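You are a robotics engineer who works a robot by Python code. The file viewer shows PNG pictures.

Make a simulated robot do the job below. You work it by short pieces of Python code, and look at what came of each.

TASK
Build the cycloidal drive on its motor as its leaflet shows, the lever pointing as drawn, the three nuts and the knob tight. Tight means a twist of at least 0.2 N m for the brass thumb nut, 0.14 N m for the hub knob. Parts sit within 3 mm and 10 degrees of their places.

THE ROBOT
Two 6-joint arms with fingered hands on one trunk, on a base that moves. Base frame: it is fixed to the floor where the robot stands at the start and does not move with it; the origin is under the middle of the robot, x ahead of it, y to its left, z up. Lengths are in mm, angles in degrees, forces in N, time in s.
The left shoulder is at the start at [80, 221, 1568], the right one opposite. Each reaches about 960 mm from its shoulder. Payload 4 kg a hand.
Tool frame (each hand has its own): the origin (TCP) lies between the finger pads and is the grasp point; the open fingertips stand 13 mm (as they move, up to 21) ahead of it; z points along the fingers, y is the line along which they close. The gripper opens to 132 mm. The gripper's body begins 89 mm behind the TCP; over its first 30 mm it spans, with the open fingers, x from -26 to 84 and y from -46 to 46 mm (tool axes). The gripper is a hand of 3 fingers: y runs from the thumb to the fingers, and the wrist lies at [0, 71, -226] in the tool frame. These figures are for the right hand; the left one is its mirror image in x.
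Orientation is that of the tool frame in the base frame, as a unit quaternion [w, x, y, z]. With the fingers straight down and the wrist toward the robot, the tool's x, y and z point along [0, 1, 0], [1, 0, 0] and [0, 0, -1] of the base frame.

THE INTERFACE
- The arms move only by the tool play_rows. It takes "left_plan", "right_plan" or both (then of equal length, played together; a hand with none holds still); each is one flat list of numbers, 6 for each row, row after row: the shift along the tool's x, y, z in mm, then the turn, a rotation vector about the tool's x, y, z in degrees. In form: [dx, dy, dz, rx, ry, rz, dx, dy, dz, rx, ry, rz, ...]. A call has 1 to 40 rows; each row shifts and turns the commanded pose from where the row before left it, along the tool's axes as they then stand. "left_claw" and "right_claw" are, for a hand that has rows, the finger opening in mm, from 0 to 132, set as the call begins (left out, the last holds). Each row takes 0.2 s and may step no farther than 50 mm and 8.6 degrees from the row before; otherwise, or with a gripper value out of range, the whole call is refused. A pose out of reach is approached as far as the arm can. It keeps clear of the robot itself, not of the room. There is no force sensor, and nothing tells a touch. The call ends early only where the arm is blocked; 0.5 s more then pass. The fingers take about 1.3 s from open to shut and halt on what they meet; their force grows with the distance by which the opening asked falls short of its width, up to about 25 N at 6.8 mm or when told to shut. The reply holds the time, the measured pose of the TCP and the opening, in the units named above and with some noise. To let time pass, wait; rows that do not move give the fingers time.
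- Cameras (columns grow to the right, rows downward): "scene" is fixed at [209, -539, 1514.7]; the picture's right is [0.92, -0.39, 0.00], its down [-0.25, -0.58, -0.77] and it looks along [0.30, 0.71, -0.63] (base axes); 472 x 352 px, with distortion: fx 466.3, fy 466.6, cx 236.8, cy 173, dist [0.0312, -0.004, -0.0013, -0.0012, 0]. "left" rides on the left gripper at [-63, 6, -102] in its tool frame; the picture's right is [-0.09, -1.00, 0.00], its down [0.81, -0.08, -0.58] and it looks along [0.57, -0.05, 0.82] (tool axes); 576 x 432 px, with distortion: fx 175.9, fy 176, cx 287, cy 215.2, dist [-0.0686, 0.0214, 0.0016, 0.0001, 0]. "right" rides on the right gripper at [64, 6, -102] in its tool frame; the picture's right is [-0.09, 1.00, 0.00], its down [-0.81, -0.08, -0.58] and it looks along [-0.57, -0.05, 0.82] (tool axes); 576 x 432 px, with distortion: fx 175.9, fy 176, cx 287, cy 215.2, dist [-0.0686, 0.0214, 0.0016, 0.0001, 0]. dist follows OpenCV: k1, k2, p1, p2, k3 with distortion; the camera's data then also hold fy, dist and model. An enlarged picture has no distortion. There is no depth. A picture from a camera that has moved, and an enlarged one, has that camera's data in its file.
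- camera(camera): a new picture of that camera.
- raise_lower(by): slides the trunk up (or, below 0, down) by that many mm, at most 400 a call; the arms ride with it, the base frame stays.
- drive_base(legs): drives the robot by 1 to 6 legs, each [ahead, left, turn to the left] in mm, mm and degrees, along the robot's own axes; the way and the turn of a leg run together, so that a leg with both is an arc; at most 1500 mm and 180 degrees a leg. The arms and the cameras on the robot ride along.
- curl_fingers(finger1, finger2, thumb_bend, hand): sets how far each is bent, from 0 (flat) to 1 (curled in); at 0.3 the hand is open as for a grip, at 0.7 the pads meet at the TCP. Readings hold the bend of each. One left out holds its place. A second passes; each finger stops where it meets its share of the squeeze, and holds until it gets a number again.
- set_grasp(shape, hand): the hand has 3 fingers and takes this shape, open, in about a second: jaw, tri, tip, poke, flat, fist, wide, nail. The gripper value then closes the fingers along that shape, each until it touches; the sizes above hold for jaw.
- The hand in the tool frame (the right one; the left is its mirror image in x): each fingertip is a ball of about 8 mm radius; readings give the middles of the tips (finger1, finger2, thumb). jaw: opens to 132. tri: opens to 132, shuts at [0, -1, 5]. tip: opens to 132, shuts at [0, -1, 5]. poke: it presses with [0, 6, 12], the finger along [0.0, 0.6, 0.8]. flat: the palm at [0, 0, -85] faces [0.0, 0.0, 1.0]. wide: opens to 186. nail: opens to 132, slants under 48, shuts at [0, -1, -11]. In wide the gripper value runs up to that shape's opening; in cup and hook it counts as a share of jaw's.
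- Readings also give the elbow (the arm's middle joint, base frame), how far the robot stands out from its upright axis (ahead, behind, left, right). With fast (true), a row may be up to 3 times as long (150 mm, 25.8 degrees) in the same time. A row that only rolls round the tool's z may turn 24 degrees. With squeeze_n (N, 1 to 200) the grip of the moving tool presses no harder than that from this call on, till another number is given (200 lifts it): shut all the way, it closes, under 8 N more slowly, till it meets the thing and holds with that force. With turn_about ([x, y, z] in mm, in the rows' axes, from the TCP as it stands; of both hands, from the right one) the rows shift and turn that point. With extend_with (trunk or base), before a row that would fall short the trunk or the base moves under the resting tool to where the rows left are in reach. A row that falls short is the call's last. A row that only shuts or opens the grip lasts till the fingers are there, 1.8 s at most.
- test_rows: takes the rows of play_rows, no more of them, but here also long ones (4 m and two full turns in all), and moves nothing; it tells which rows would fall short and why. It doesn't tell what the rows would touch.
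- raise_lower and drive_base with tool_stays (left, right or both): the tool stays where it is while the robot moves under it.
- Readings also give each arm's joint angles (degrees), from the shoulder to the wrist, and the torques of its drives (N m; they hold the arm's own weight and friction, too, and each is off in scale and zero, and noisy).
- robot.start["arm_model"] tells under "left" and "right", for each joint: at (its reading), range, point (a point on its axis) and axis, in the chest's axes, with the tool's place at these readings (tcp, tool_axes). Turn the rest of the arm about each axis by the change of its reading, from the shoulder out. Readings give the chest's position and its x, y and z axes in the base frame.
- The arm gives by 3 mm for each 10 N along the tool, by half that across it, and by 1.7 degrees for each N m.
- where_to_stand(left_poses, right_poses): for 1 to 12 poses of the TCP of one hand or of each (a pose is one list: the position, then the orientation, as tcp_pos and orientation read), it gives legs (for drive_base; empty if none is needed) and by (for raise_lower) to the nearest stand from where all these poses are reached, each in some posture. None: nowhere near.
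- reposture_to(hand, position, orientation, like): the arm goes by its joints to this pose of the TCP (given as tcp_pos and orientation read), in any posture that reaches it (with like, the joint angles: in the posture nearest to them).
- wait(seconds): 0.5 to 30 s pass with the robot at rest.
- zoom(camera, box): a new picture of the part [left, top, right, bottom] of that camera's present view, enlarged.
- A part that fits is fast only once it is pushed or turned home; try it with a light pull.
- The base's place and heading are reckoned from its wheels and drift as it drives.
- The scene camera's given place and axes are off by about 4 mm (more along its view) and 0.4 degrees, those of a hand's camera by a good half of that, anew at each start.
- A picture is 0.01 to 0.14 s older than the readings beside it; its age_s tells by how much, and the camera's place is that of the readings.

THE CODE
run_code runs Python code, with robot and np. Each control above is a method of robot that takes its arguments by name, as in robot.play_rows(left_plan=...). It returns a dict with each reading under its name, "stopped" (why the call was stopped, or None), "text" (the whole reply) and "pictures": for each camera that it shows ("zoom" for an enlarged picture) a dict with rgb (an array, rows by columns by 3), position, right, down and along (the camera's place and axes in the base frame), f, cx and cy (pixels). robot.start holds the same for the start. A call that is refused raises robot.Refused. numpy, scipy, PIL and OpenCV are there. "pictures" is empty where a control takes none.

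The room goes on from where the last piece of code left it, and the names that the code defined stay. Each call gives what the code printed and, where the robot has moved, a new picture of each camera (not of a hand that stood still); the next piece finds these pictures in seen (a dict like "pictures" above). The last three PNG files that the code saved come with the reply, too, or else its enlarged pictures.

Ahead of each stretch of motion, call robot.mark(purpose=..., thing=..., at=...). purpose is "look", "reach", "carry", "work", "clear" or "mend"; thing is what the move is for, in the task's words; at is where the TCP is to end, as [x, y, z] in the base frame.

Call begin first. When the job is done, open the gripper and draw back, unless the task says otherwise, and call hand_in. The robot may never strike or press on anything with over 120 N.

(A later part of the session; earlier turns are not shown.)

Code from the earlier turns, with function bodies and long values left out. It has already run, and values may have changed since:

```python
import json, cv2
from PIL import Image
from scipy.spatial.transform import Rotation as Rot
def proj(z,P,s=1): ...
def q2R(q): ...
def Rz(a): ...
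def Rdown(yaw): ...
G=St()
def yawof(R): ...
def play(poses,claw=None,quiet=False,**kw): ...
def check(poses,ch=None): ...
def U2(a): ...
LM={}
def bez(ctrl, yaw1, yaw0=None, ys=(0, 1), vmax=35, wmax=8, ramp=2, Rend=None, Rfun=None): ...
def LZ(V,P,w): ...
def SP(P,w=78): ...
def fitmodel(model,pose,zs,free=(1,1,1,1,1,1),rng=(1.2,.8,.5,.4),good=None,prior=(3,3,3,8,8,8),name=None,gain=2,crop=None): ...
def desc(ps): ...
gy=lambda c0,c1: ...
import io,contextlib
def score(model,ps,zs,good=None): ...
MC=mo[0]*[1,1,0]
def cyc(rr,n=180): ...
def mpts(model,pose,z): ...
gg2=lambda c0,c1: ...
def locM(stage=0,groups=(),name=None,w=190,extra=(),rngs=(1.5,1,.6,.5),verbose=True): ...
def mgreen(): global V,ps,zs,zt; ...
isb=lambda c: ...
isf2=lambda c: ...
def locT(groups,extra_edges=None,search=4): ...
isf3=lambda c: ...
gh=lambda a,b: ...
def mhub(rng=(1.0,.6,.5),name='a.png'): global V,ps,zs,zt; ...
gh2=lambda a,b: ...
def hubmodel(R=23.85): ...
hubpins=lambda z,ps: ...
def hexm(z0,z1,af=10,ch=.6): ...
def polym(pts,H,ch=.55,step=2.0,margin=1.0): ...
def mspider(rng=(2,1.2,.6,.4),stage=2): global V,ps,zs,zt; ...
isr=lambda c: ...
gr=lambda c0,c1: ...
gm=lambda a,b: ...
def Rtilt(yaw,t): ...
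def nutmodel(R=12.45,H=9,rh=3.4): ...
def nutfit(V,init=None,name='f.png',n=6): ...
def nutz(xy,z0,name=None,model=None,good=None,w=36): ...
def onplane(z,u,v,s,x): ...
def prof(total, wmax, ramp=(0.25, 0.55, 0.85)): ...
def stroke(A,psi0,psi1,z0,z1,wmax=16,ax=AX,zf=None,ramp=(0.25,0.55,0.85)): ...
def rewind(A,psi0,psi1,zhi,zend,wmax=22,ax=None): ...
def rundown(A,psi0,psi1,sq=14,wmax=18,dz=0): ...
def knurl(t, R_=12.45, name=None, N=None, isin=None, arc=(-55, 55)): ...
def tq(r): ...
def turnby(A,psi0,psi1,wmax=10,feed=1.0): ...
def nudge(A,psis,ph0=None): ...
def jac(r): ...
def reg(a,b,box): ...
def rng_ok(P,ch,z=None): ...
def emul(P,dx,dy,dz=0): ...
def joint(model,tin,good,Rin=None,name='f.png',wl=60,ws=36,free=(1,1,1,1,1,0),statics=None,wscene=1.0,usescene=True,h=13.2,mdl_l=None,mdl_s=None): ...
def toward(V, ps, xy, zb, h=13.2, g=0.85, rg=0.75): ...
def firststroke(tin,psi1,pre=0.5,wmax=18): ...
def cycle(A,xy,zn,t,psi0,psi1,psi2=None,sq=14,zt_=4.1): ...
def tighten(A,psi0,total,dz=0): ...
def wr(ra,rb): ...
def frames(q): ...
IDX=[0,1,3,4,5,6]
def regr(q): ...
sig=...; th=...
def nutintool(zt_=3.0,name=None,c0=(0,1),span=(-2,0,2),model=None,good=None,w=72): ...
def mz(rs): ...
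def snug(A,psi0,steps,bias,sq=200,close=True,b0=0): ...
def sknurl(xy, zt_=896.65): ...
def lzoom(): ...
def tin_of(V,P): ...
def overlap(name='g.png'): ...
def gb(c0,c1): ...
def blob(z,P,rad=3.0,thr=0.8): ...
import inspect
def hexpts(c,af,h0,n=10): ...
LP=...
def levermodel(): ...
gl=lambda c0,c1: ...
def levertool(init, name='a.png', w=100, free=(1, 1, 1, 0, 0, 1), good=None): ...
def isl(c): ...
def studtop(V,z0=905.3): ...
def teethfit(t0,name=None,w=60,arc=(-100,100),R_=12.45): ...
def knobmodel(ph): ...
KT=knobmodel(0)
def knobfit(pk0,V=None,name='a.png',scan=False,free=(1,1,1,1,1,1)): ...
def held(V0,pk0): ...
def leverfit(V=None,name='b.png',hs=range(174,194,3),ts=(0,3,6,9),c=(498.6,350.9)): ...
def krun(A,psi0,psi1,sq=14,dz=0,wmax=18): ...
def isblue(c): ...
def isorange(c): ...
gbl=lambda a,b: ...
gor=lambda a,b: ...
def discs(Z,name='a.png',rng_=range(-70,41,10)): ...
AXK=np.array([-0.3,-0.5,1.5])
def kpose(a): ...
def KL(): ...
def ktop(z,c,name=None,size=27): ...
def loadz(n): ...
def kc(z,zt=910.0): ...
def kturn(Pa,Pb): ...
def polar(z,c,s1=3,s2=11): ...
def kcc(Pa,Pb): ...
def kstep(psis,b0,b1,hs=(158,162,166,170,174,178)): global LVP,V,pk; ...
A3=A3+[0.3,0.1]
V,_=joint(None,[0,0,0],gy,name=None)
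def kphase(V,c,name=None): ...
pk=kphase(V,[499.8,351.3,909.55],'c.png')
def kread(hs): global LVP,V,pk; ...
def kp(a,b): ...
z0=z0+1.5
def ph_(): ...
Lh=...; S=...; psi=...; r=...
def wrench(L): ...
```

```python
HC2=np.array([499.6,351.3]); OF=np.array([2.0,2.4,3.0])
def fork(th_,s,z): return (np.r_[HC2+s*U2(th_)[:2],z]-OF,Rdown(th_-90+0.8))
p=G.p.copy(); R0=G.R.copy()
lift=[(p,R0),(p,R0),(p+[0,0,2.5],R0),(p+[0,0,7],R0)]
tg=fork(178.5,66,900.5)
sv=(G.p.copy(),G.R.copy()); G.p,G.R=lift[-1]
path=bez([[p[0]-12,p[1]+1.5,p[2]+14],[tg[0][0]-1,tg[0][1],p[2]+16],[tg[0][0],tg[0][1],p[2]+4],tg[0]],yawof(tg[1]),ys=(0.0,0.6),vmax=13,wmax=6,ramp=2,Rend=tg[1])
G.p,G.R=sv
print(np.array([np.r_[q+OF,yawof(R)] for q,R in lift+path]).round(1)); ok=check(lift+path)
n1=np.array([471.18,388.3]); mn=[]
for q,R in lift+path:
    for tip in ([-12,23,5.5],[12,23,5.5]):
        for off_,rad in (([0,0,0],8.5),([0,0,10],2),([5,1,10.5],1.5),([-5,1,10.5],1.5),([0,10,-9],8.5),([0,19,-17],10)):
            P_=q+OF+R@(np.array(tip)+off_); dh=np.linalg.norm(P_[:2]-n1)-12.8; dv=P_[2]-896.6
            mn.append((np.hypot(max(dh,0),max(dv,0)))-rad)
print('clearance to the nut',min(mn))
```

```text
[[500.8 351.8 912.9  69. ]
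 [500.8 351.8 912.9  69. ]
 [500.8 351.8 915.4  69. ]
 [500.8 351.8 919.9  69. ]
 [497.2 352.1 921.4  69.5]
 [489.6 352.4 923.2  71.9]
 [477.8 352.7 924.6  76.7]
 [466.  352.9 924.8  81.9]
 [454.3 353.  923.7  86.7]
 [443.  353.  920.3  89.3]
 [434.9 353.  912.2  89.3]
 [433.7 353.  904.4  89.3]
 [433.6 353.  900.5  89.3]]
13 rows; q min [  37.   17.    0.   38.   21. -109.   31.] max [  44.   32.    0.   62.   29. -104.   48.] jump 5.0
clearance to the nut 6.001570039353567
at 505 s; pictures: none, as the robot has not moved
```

```python
robot.mark(purpose='reach',thing='lever',at=[float(x) for x in tg[0]])
r=play(lift+path,claw=30,quiet=True); print(r['t'],r['left_width'],r['left_fingertips'],tq(r)); mz([r])
def camfix():
    global V
    V,_=joint(None,[0,0,0],gy,name='f.png'); return V
V=camfix()
LVP=leverfit(V,hs=(170,174,178,182),ts=(0,3),c=(499.5,351.3))
print('tip hole in tool',tin_of(V,LVP[0]+LVP[1]@[54,0,0]).round(1))
z=SP([470,355,885],70); Image.fromarray(z['rgb']).resize((1180,880),Image.LANCZOS).save('s.png')
```

```text
508.8 29.7 [[-12.3, 23.3, 6.0], [12.3, 22.9, 6.0], [-0.1, -24.3, 4.0]] tq [0.39, -0.23, -0.28] yawerr -0.56
F(tool) [-0.4  0.1 -0.1] Mz 0.08 +-0.09 res [ 0.06 -0.18  0.99  0.07  0.14  0.01]
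n [89, 26, 0, 114, 114] [] med 0.100 | tcp [432.19 353.7  899.97] tcp-cmd [0.56 3.07 2.47] rot [-0.2   0.12 -0.88]
lever score 37.8 p [499.95 351.59 896.35] heading 175.1 tilt 2.3 toward 175 | heading 175.1
tip hole in tool [-13.9   2.9   5.7]
at 509 s; pictures: scene, left, f.png, b.png, s.png
```

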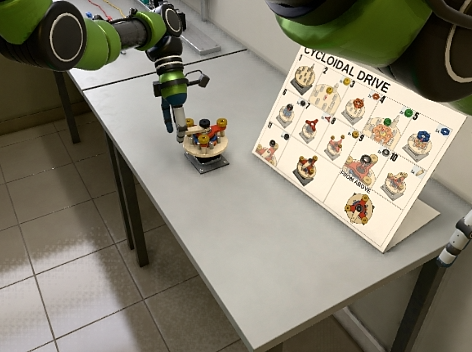

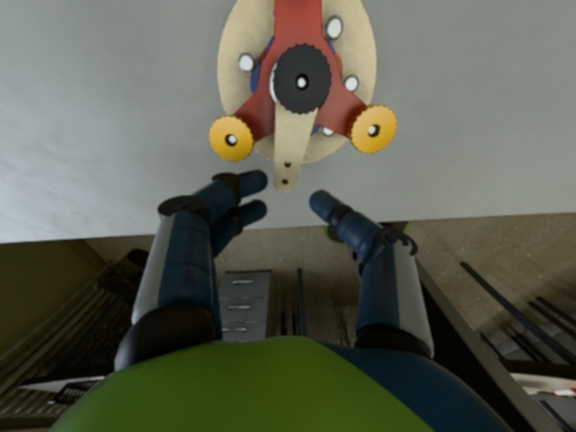

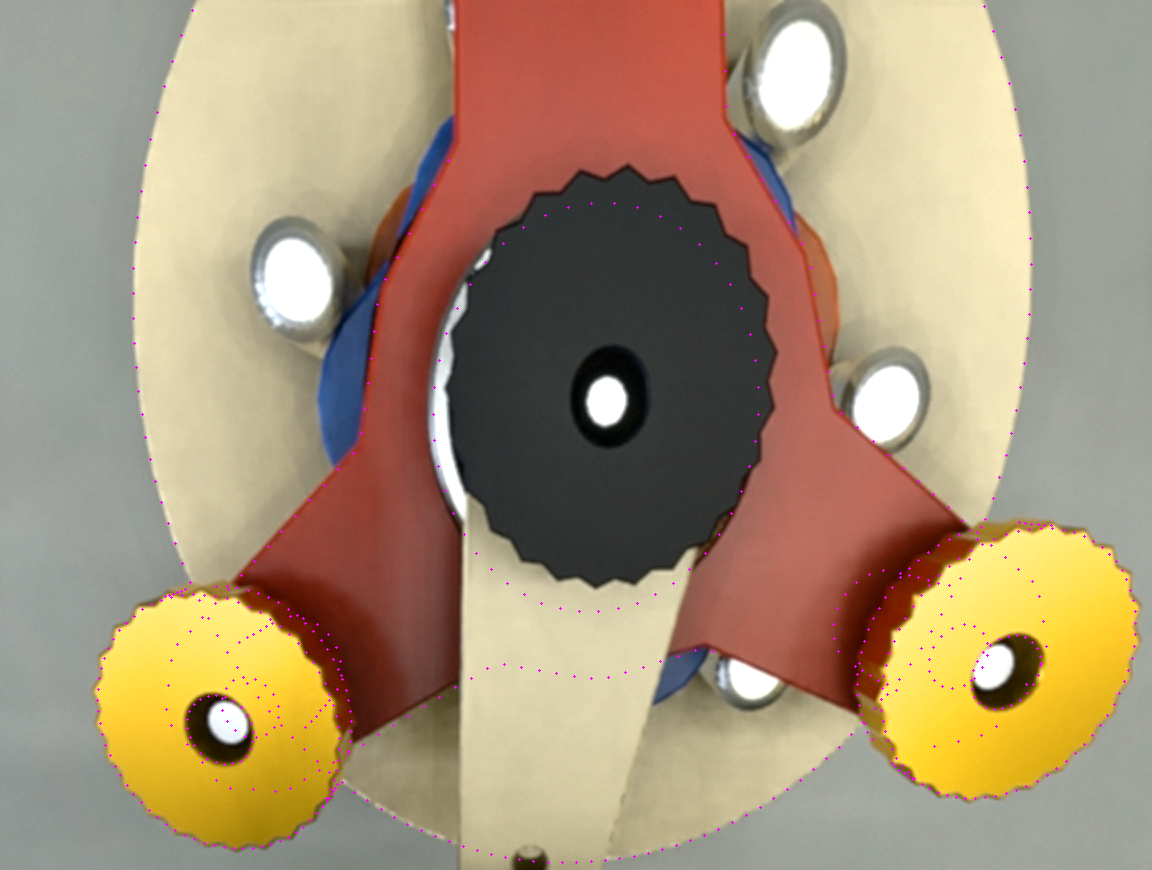

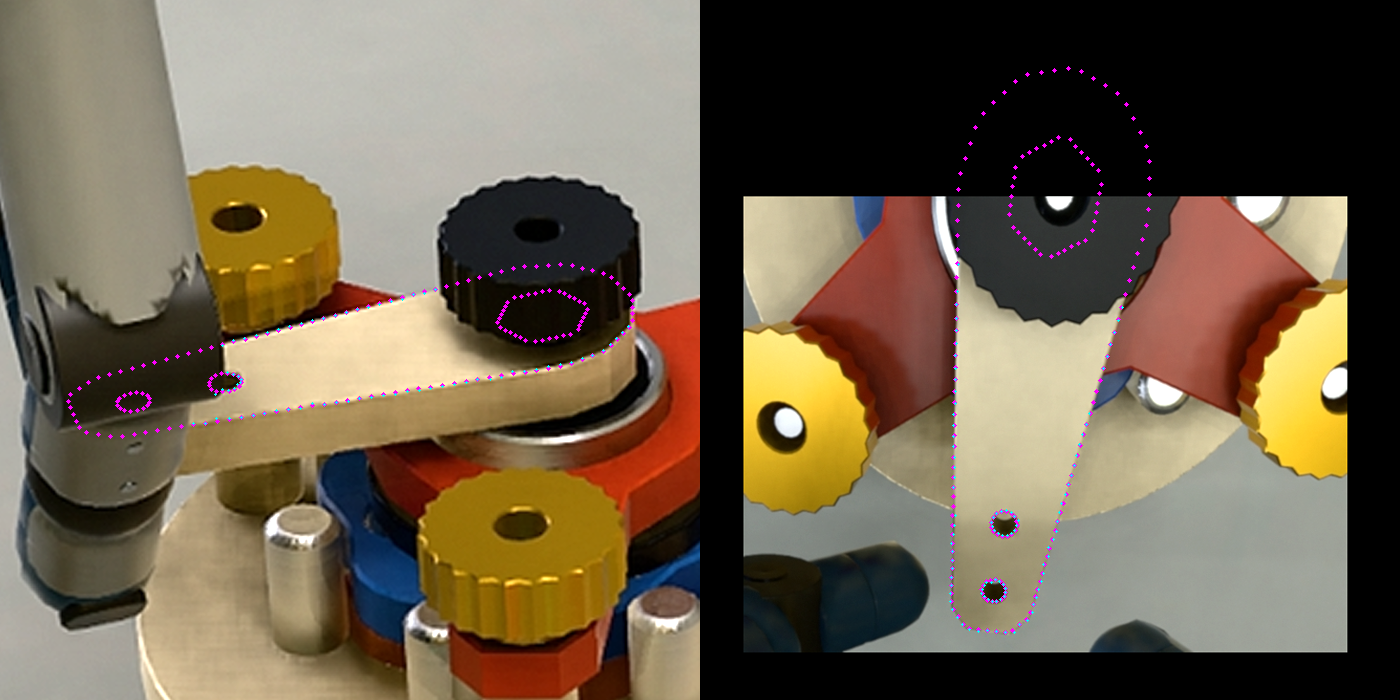

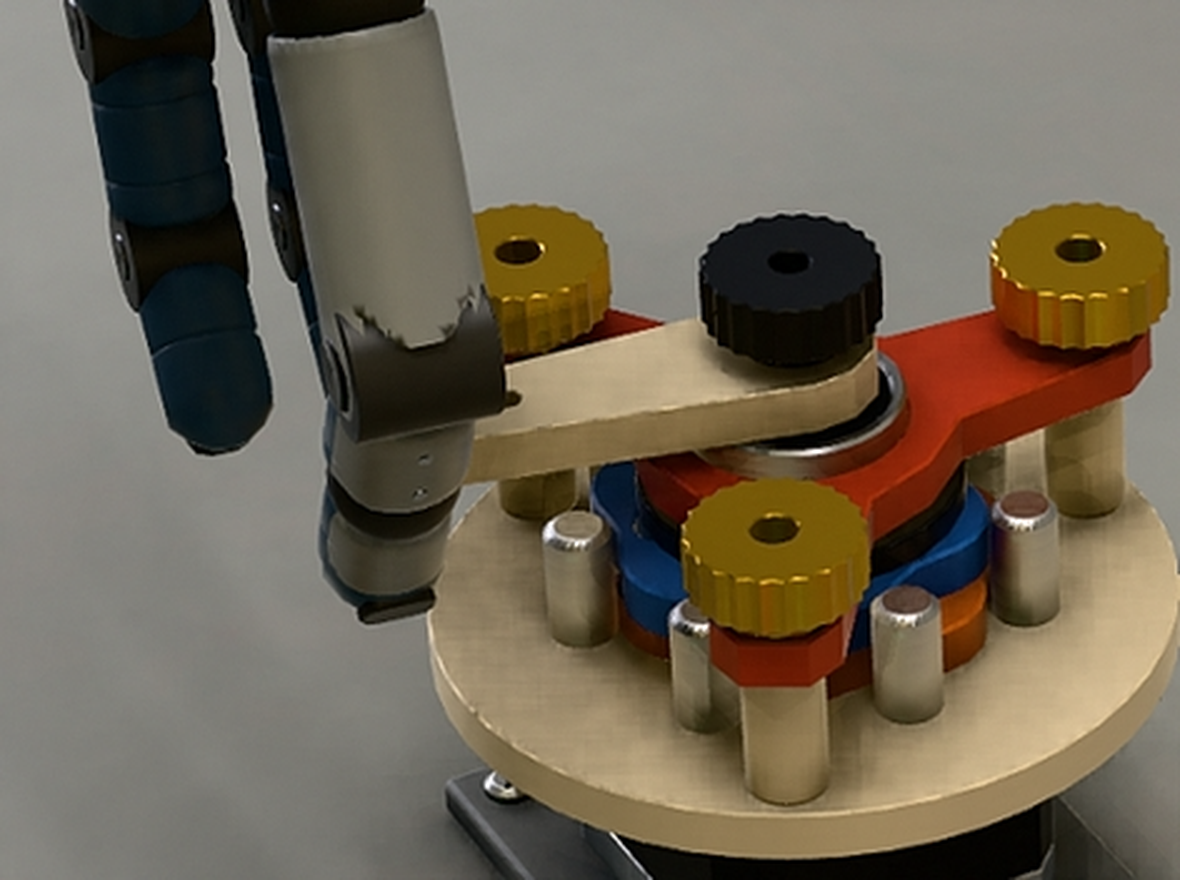

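```python
def hsvf(c):
    c=np.asarray(c,float); return c
def isblue(c): return (c[...,2]>c[...,1]*1.25)&(c[...,2]>c[...,0]*1.7)&(c[...,2]>40)
def isorange(c): return (c[...,0]>c[...,2]*2.1)&(c[...,1]>c[...,0]*.38)&(c[...,1]<c[...,0]*.66)&(c[...,0]>50)
def maskfit(Z,name='a.png'):
    # both discs at once: compare their drawn silhouettes with the blue and orange areas, where nothing else hides them
    Pc=cyc(5.55,168)[0]; out=[]
    data=[]
    for z in Z:
        im=cv2.GaussianBlur(z['rgb'].astype(np.float32),(0,0),.8); B=isblue(im); O_=isorange(im)
        plate=(im[...,0]>im[...,2]*1.12)&(im[...,0]<im[...,2]*2.0)&(im[...,1]>im[...,0]*.75)&(im[...,0]>60)
        occ=np.zeros(B.shape,np.uint8)
        def hull(P): cv2.fillConvexPoly(occ,cv2.convexHull(np.round(proj(z,P)).astype(np.int32)),1)
        ring=lambda c,r_,z0,z1: np.array([np.r_[c[0],c[1],h]+r_*U2(a) for a in range(0,360,15) for h in(z0,z1)])
        for k in range(7):
            c=LM['pin%d'%k][0]
            if z['position'][2]>1300 and (c[:2]-MC[:2])@(z['position'][:2]-MC[:2])<-12000: continue
            hull(ring(c,5.4,853.5,872))
        for k in range(3):
            c=LM['stud%d'%k][0]; hull(ring(c,6.4,853.5,876)); hull(ring(c,13.3,887,897))
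            u=U2(7.45+120*k);v_=U2(97.45+120*k); hull(np.array([MC*[1,1,0]+u*a+v_*b+[0,0,h] for a,b in((0,12.5),(0,-12.5),(56,9.5),(56,-9.5)) for h in(875.7,884)]))
        hull(ring(MC,24.9,869.5,884)); hull(np.array([LVP[0]+LVP[1]@[x*1.02,y*1.06,h] for x,y in LP for h in(0.3,-8.3)]))
        data.append((z,B,O_,plate,occ==0))
    def sil(z,c,h,zt):
        P=Pc@Rz(h).T+[c[0],c[1],0]; S_=8; m=np.zeros(z['rgb'].shape[:2],np.uint8)
        for zz_ in np.linspace(zt-7.7,zt-.3,7): cv2.fillPoly(m,[np.round(proj(z,P+[0,0,zz_])*S_).astype(np.int32)],255,cv2.LINE_AA,3)
        return m/255.
    def cost(x,which):
        e=0
        for z,B,O_,plate,ok_ in data:
            ppm=z['f']/np.linalg.norm(z['position']-[500,351,865])
            if which==0: s=sil(z,x[:2],x[2],869.5); e+=(((1-s)*B+s*(O_|plate))*ok_).sum()/ppm**2
            else: s=sil(z,x[:2],x[2],861.45); e+=(((1-s)*O_+s*plate)*ok_).sum()/ppm**2
        return e
    from scipy.optimize import minimize
    for which,(nm_,a0,h0) in enumerate((('blue',97.45,187.45),('orange',-82.55,157.45))):
        c_=[(cost(x,which),x) for x in [np.r_[MC[:2]+2*U2(a0+de)[:2],h0+dh] for de in range(-40,61,20) for dh in np.arange(-12,9,3)]]; c_.sort(key=lambda t:t[0]); rs_=[]
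        for _,x in c_[:2]:
            s=minimize(cost,x,args=(which,),method='Nelder-Mead',options=dict(initial_simplex=x+np.vstack([np.zeros(3),np.diag([.4,.4,1.5])]),xatol=.03,fatol=.02)); rs_.append((s.fun,s.x))
        f_,x=min(rs_,key=lambda t:t[0]); e=x[:2]-MC[:2]
        print(nm_,'cost %.1f'%f_,'turned %.1f'%(x[2]-h0),'ecc %.2f turned %.0f'%(np.linalg.norm(e),(np.degrees(np.arctan2(e[1],e[0]))-a0+180)%360-180),'| 2nd',np.round(rs_[1][1]-rs_[0][1],2)); out.append(x)
    ims=[]
    for z,B,O_,plate,ok_ in data:
        im=(z['rgb']*np.where(ok_,1.25,.6)[...,None]).clip(0,255).astype(np.uint8); k=700/im.shape[0]; im=cv2.resize(im,None,fx=k,fy=k,interpolation=cv2.INTER_CUBIC)
        for x,zt,col in((out[0],869.5,(0,255,255)),(out[1],861.45,(255,0,255))):
            cs,_=cv2.findContours((cv2.resize(sil(z,x[:2],x[2],zt),im.shape[1::-1])>.5).astype(np.uint8),cv2.RETR_EXTERNAL,cv2.CHAIN_APPROX_NONE); cv2.drawContours(im,cs,-1,col,1)
        ims.append(im)
    Image.fromarray(np.hstack(ims)).save(name); return out
def state():
    global V,LVP,pk,DD
    V,_=joint(None,[0,0,0],gy,name=None)
    LVP=leverfit(V,hs=range(172,206,4),ts=(2,),c=(499.5,351.3))
    zl=LZ(V,[499.8,351.3,909.5],110); zs=SP([499.8,351.3,904],26); res=[]
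    for ph in (0,4,8,12):
        for dx,dy in ((0,0),(.7,0),(-.7,0),(0,.7),(0,-.7)):
            with contextlib.redirect_stdout(io.StringIO()): p_=fitmodel(KT,(np.array([499.8+dx,351.3+dy,909.5]),Rz(ph)),[zl,zs],good=gh2,rng=(.7,.4,.3))
            res.append((score(KT,p_,[zl,zs],gh2),p_))
    s,pk=max(res,key=lambda x:x[0]); print('knob %.1f'%s,desc(pk),'knob minus lever %.1f'%KL())
    DD=maskfit([SP([499.5,351,864],44),LZ(V,[499.5,351.3,866],170)])
state()
```

```text
n [91, 26, 0, 111, 109] [] med 0.102 | tcp [432.19 353.71 900.  ] tcp-cmd [0.56 3.08 2.5 ] rot [-0.19  0.14 -0.9 ]
lever score 37.5 p [499.95 351.62 896.32] heading 175.1 tilt 2.2 toward 174 | heading 175.1
knob 69.3 p [500.11 351.67 909.38] heading 0.4 tilt 0.5 toward 172 knob minus lever 5.2
blue cost 2.9 turned -12.8 ecc 1.50 turned 56 | 2nd [ 0.02 -0.03  0.04]
orange cost 14.2 turned -5.7 ecc 1.69 turned 16 | 2nd [-0.14 -0.06  0.29]
at 509 s; pictures: b.png, a.png
```

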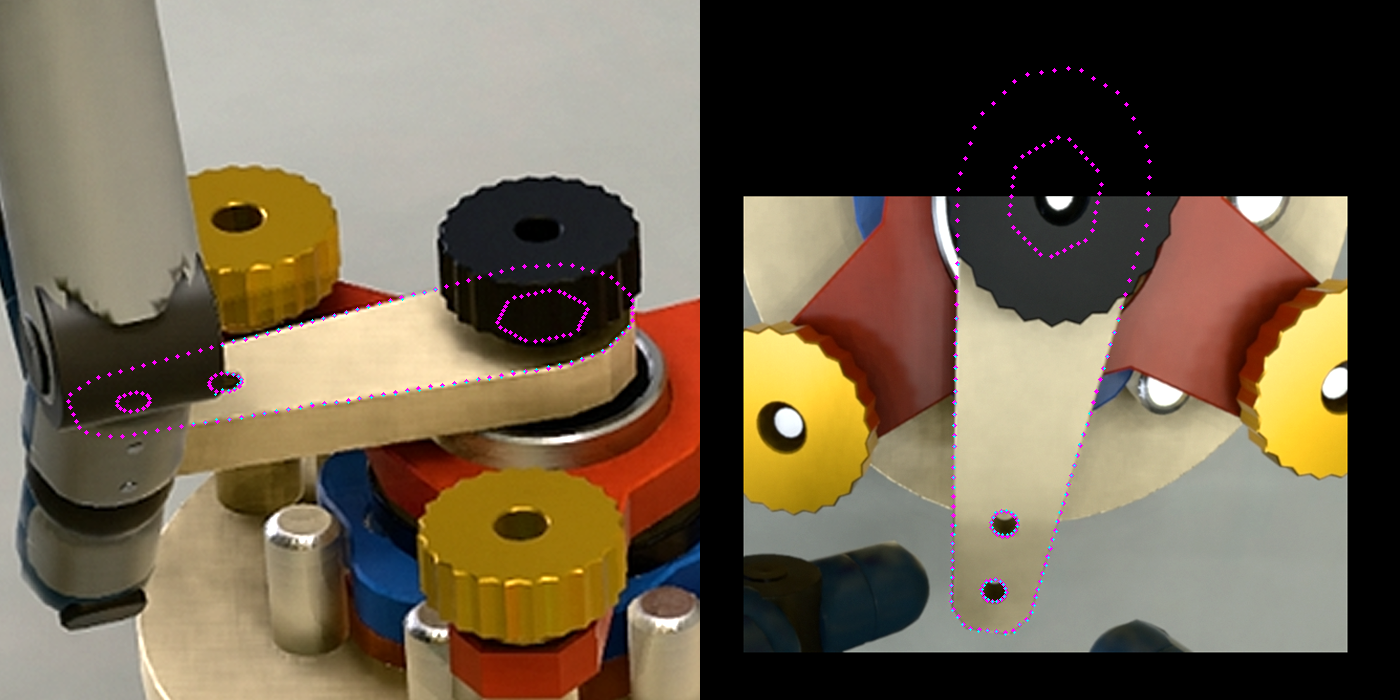

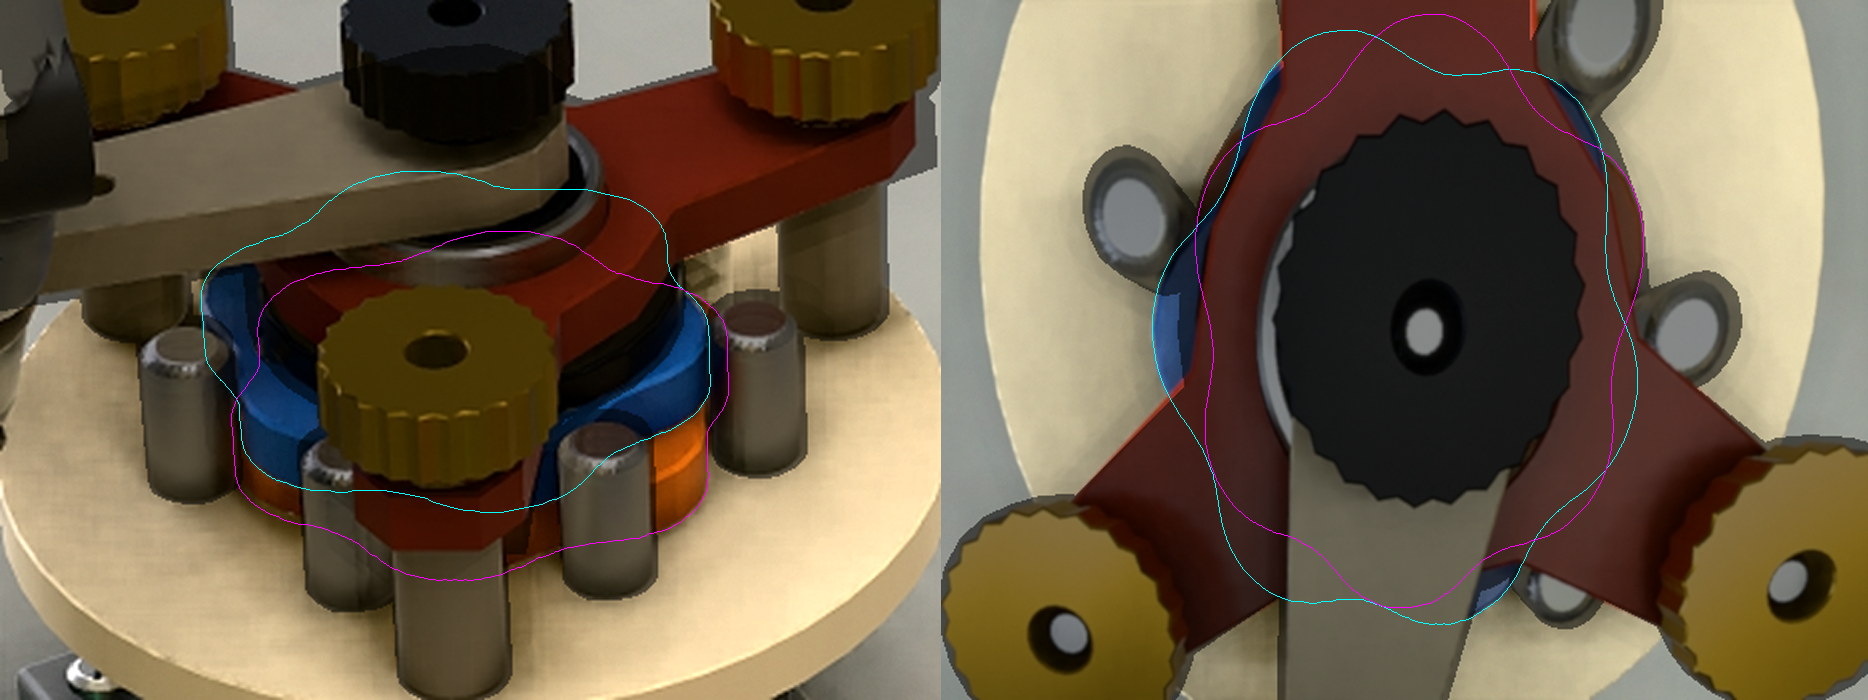

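```python
OF=np.array([1.2,2.8,2.6])
ths=[180.5,183.5,186.5,189.5,192.5,195,196.3]
S=[fork(a,64.0,898.0) for a in ths]
S[0]=((S[0][0]+G.p)/2+[0,-.8,0],S[0][1])
assert check(S)
robot.mark(purpose='work',thing='lever',at=[float(x) for x in S[-1][0]])
r=play(S,quiet=True); print(r['t'],r['left_width'],r['left_fingertips'],tq(r)); mz([r])
state()
print('tip hole in tool',tin_of(V,LVP[0]+LVP[1]@[54,0,0]).round(1))
```

```text
7 rows; q min [  44.   13.    0.   59.   29. -104.   47.] max [ 44.  17.   0.  65.  35. -97.  62.] jump 3.0
510.5 29.8 [[-12.3, 23.3, 6.0], [12.3, 22.9, 6.0], [-0.1, -24.3, 4.0]] tq [0.42, -0.12, -0.16] yawerr -0.66
F(tool) [-0.1  0.  -0.9] Mz 0.15 +-0.09 res [-0.19  0.16  0.98  0.03  0.09  0.13]
n [85, 35, 0, 99, 91] [] med 0.098 | tcp [437.98 332.77 898.25] tcp-cmd [1.   2.23 2.85] rot [-0.13 -0.38 -0.92]
lever score 25.2 p [500.35 351.79 896.37] heading -170.8 tilt 1.4 toward 129 | heading 189.2
knob 69.4 p [500.1  351.72 909.54] heading 6.0 tilt 0.8 toward -174 knob minus lever 11.9
blue cost 26.5 turned -7.4 ecc 1.61 turned 29 | 2nd [-0.   -0.04  0.02]
orange cost 23.0 turned -4.1 ecc 1.63 turned 16 | 2nd [0.02 0.08 0.54]
tip hole in tool [-11.6   7.5   2.6]
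at 512 s; pictures: scene, left, b.png, a.png
```

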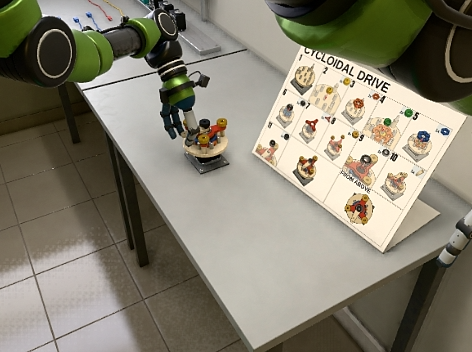

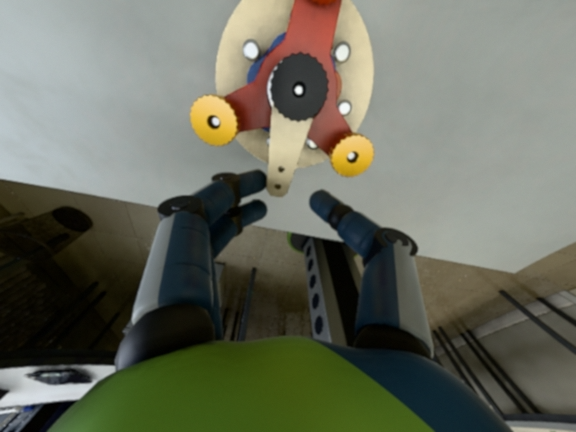

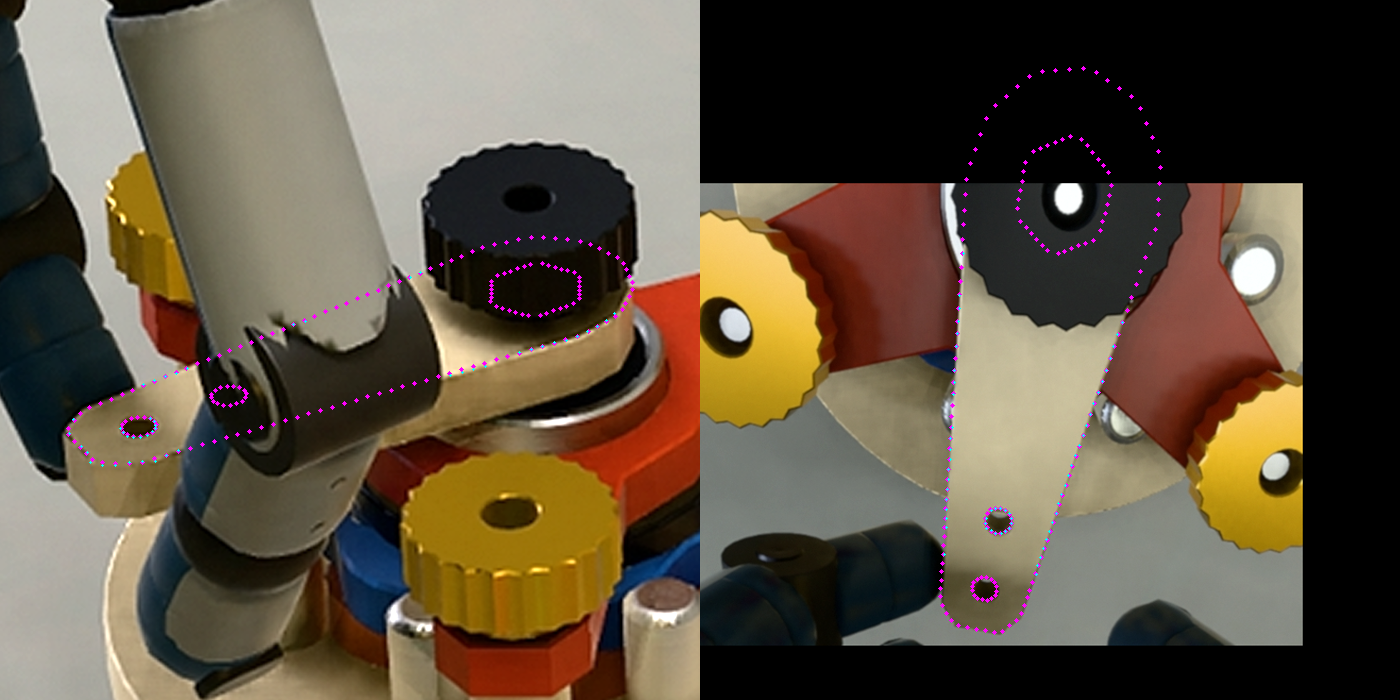

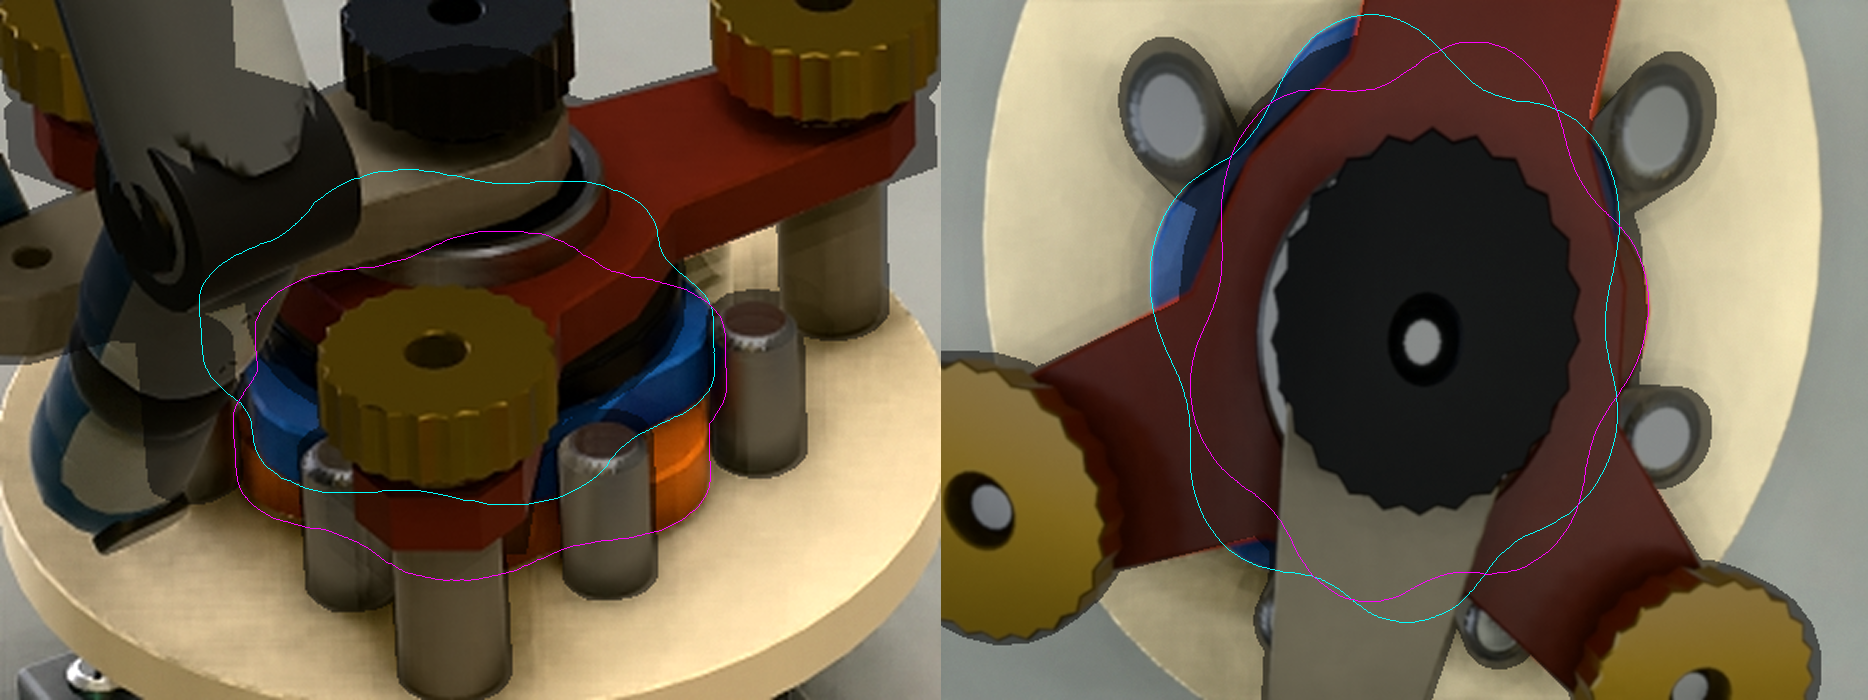

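```python
src=inspect.getsource(maskfit).replace("        data.append((z,B,O_,plate,occ==0))","""        if z['position'][2]>1300:
            pt,Rt=tcpmap(V); sph=np.array([U2(a)*np.cos(b)+[0,0,np.sin(b)] for a in range(0,360,30) for b in(-1.3,-.7,0,.7,1.3)])
            ch_=[((0,-24,4),10.5),((0,-26,13),6),((0,-42,-16),13),((0,-52,-50),13)]
            for (a,ra),(b,rb) in ((ch_[0],ch_[1]),(ch_[0],ch_[2]),(ch_[2],ch_[3])): hull(np.vstack([pt+Rt@np.array(a)+ra*sph,pt+Rt@np.array(b)+rb*sph]))
        data.append((z,B,O_,plate,occ==0))""")
exec(src)
S=[fork(a,63.5,897.6) for a in (197.6,200,202.3,203.8,204.3)]
assert check(S)
r=play(S,quiet=True); print(r['t'],r['left_width'],r['left_fingertips'],tq(r)); mz([r])
state()
print('tip hole in tool',tin_of(V,LVP[0]+LVP[1]@[54,0,0]).round(1))
```

```text
5 rows; q min [ 43.  10.   0.  66.  36. -96.  63.] max [ 43.  12.   0.  68.  38. -93.  69.] jump 2.0
513.0 29.8 [[-12.3, 23.3, 6.0], [12.3, 22.9, 6.0], [-0.1, -24.3, 4.0]] tq [0.48, -0.1, -0.27] yawerr -0.50
F(tool) [-0.2  0.2 -1.7] Mz 0.04 +-0.09 res [-0.05  0.82  0.78  0.07  0.04  0.02]
n [92, 33, 0, 81, 73] [] med 0.091 | tcp [441.2  324.37 898.65] tcp-cmd [0.67 2.   3.65] rot [ 0.14 -0.18 -0.69]
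lever score 37.4 p [499.85 351.08 896.25] heading -164.3 tilt 1.3 toward 112 | heading 195.7
knob 57.7 p [499.82 350.98 909.46] heading 11.0 tilt 0.9 toward 175 knob minus lever 10.3
blue cost 3.9 turned -2.0 ecc 1.42 turned 30 | 2nd [-0.01  0.02  0.07]
orange cost 20.4 turned -0.2 ecc 1.75 turned -7 | 2nd [-0.17 -0.15  0.54]
tip hole in tool [-11.1   8.3   2.6]
at 513 s; pictures: scene, left, b.png, a.png
```

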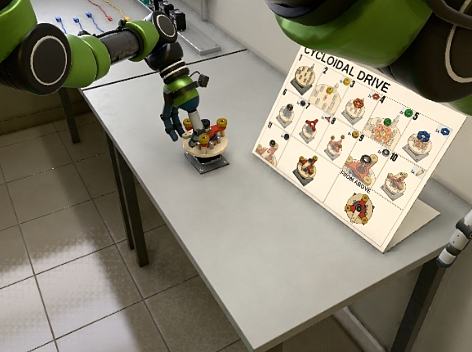

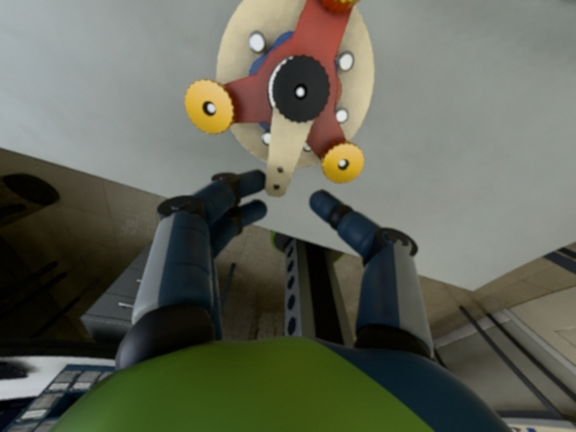

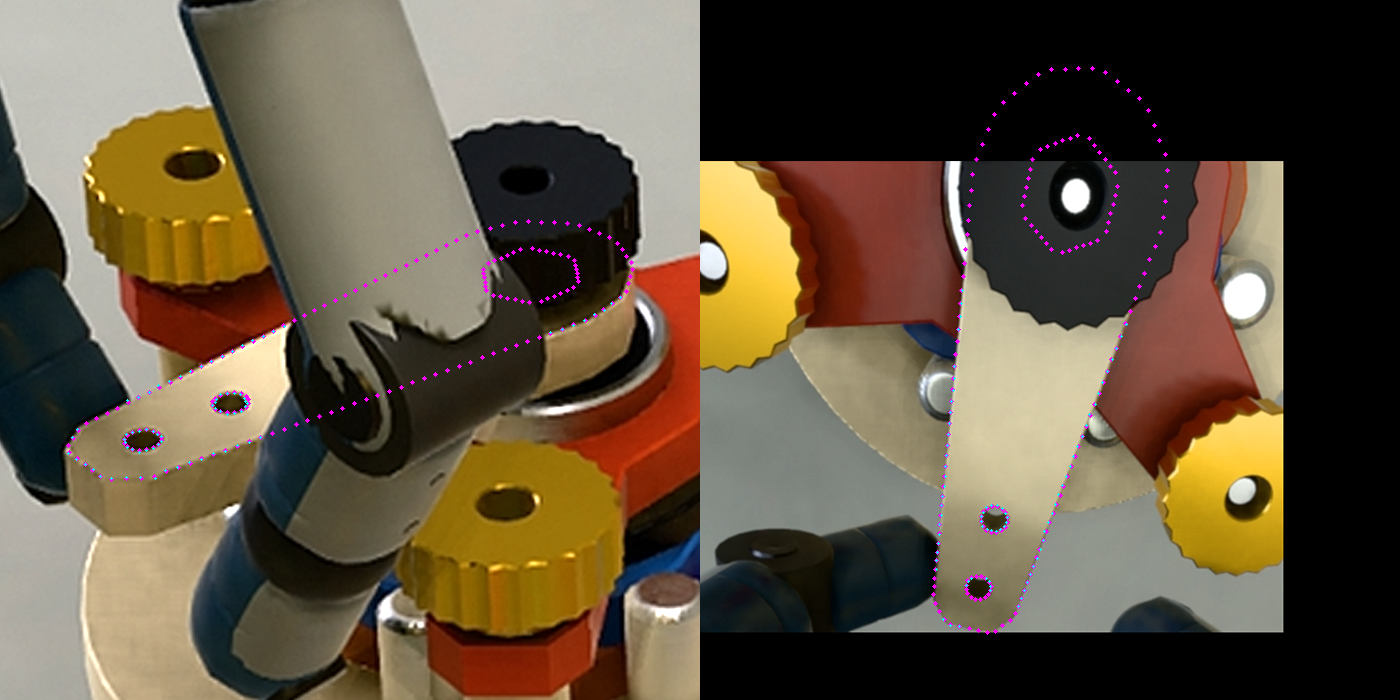

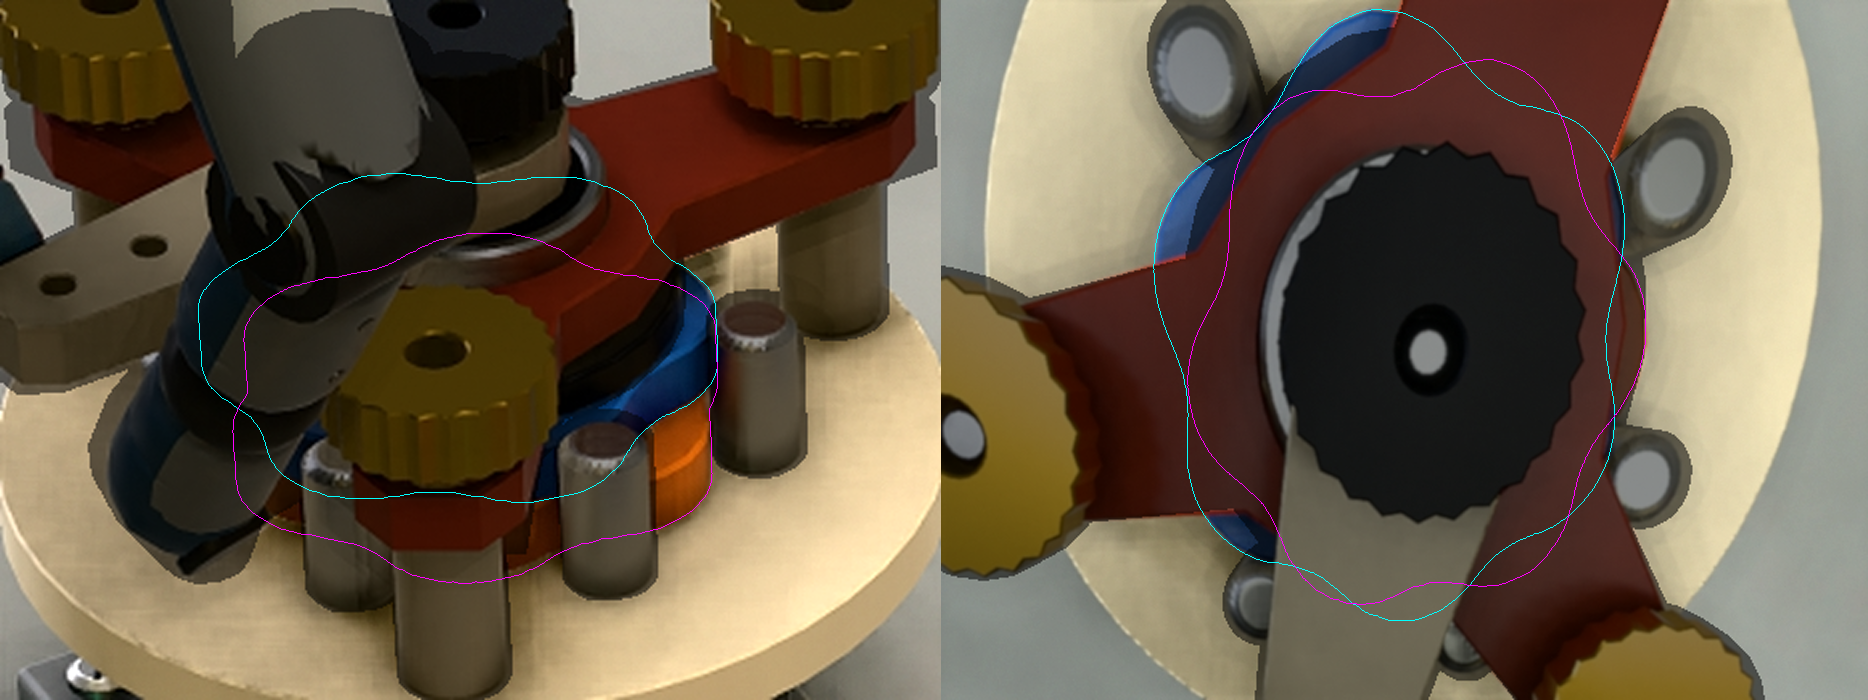

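```python
S=[fork(a,63.5,897.3) for a in (205.3,207.2,209,210.1,210.5)]
assert check(S)
n2=np.array([481.67,307.67]); q,R=S[-1]
print('thumb to nut',[round(np.linalg.norm((q+OF+R@np.array(t_))[:2]-n2)-12.8,1) for t_ in ((0,-24,4),(0,-33,-6),(0,-42,-16))])
r=play(S,quiet=True); print(r['t'],r['left_width'],r['left_fingertips'],tq(r)); mz([r])
state()
print('tip hole in tool',tin_of(V,LVP[0]+LVP[1]@[54,0,0]).round(1))
```

```text
5 rows; q min [ 42.   9.   0.  69.  38. -92.  70.] max [ 43.  10.   0.  70.  39. -89.  75.] jump 2.0
thumb to nut [np.float64(13.2), np.float64(13.0), np.float64(15.9)]
514.5 30.0 [[-11.6, 24.3, 6.5], [12.3, 22.9, 6.0], [-0.1, -24.3, 4.0]] tq [0.48, 0.0, -0.3] yawerr -0.56
F(tool) [-0.5 -0.2  0.2] Mz 0.02 +-0.09 res [-0.13  0.59 -0.44  0.06  0.09 -0.01]
n [83, 38, 1, 78, 55] [] med 0.094 | tcp [445.17 318.55 898.04] tcp-cmd [1.48 2.28 3.34] rot [-0.16 -0.36 -0.64]
lever score 41.6 p [500.19 350.41 896.62] heading -159.2 tilt 1.4 toward 125 | heading 200.8
knob 46.8 p [500.23 350.4  909.96] heading 3.1 tilt 1.9 toward 23 knob minus lever 12.3
blue cost 5.2 turned 5.5 ecc 1.46 turned -19 | 2nd [-0.01  0.02 -0.01]
orange cost 35.5 turned 2.4 ecc 1.88 turned -6 | 2nd [ 0.2   0.17 -0.82]
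tip hole in tool [-10.4   8.6   1.7]
at 515 s; pictures: scene, left, b.png, a.png
```

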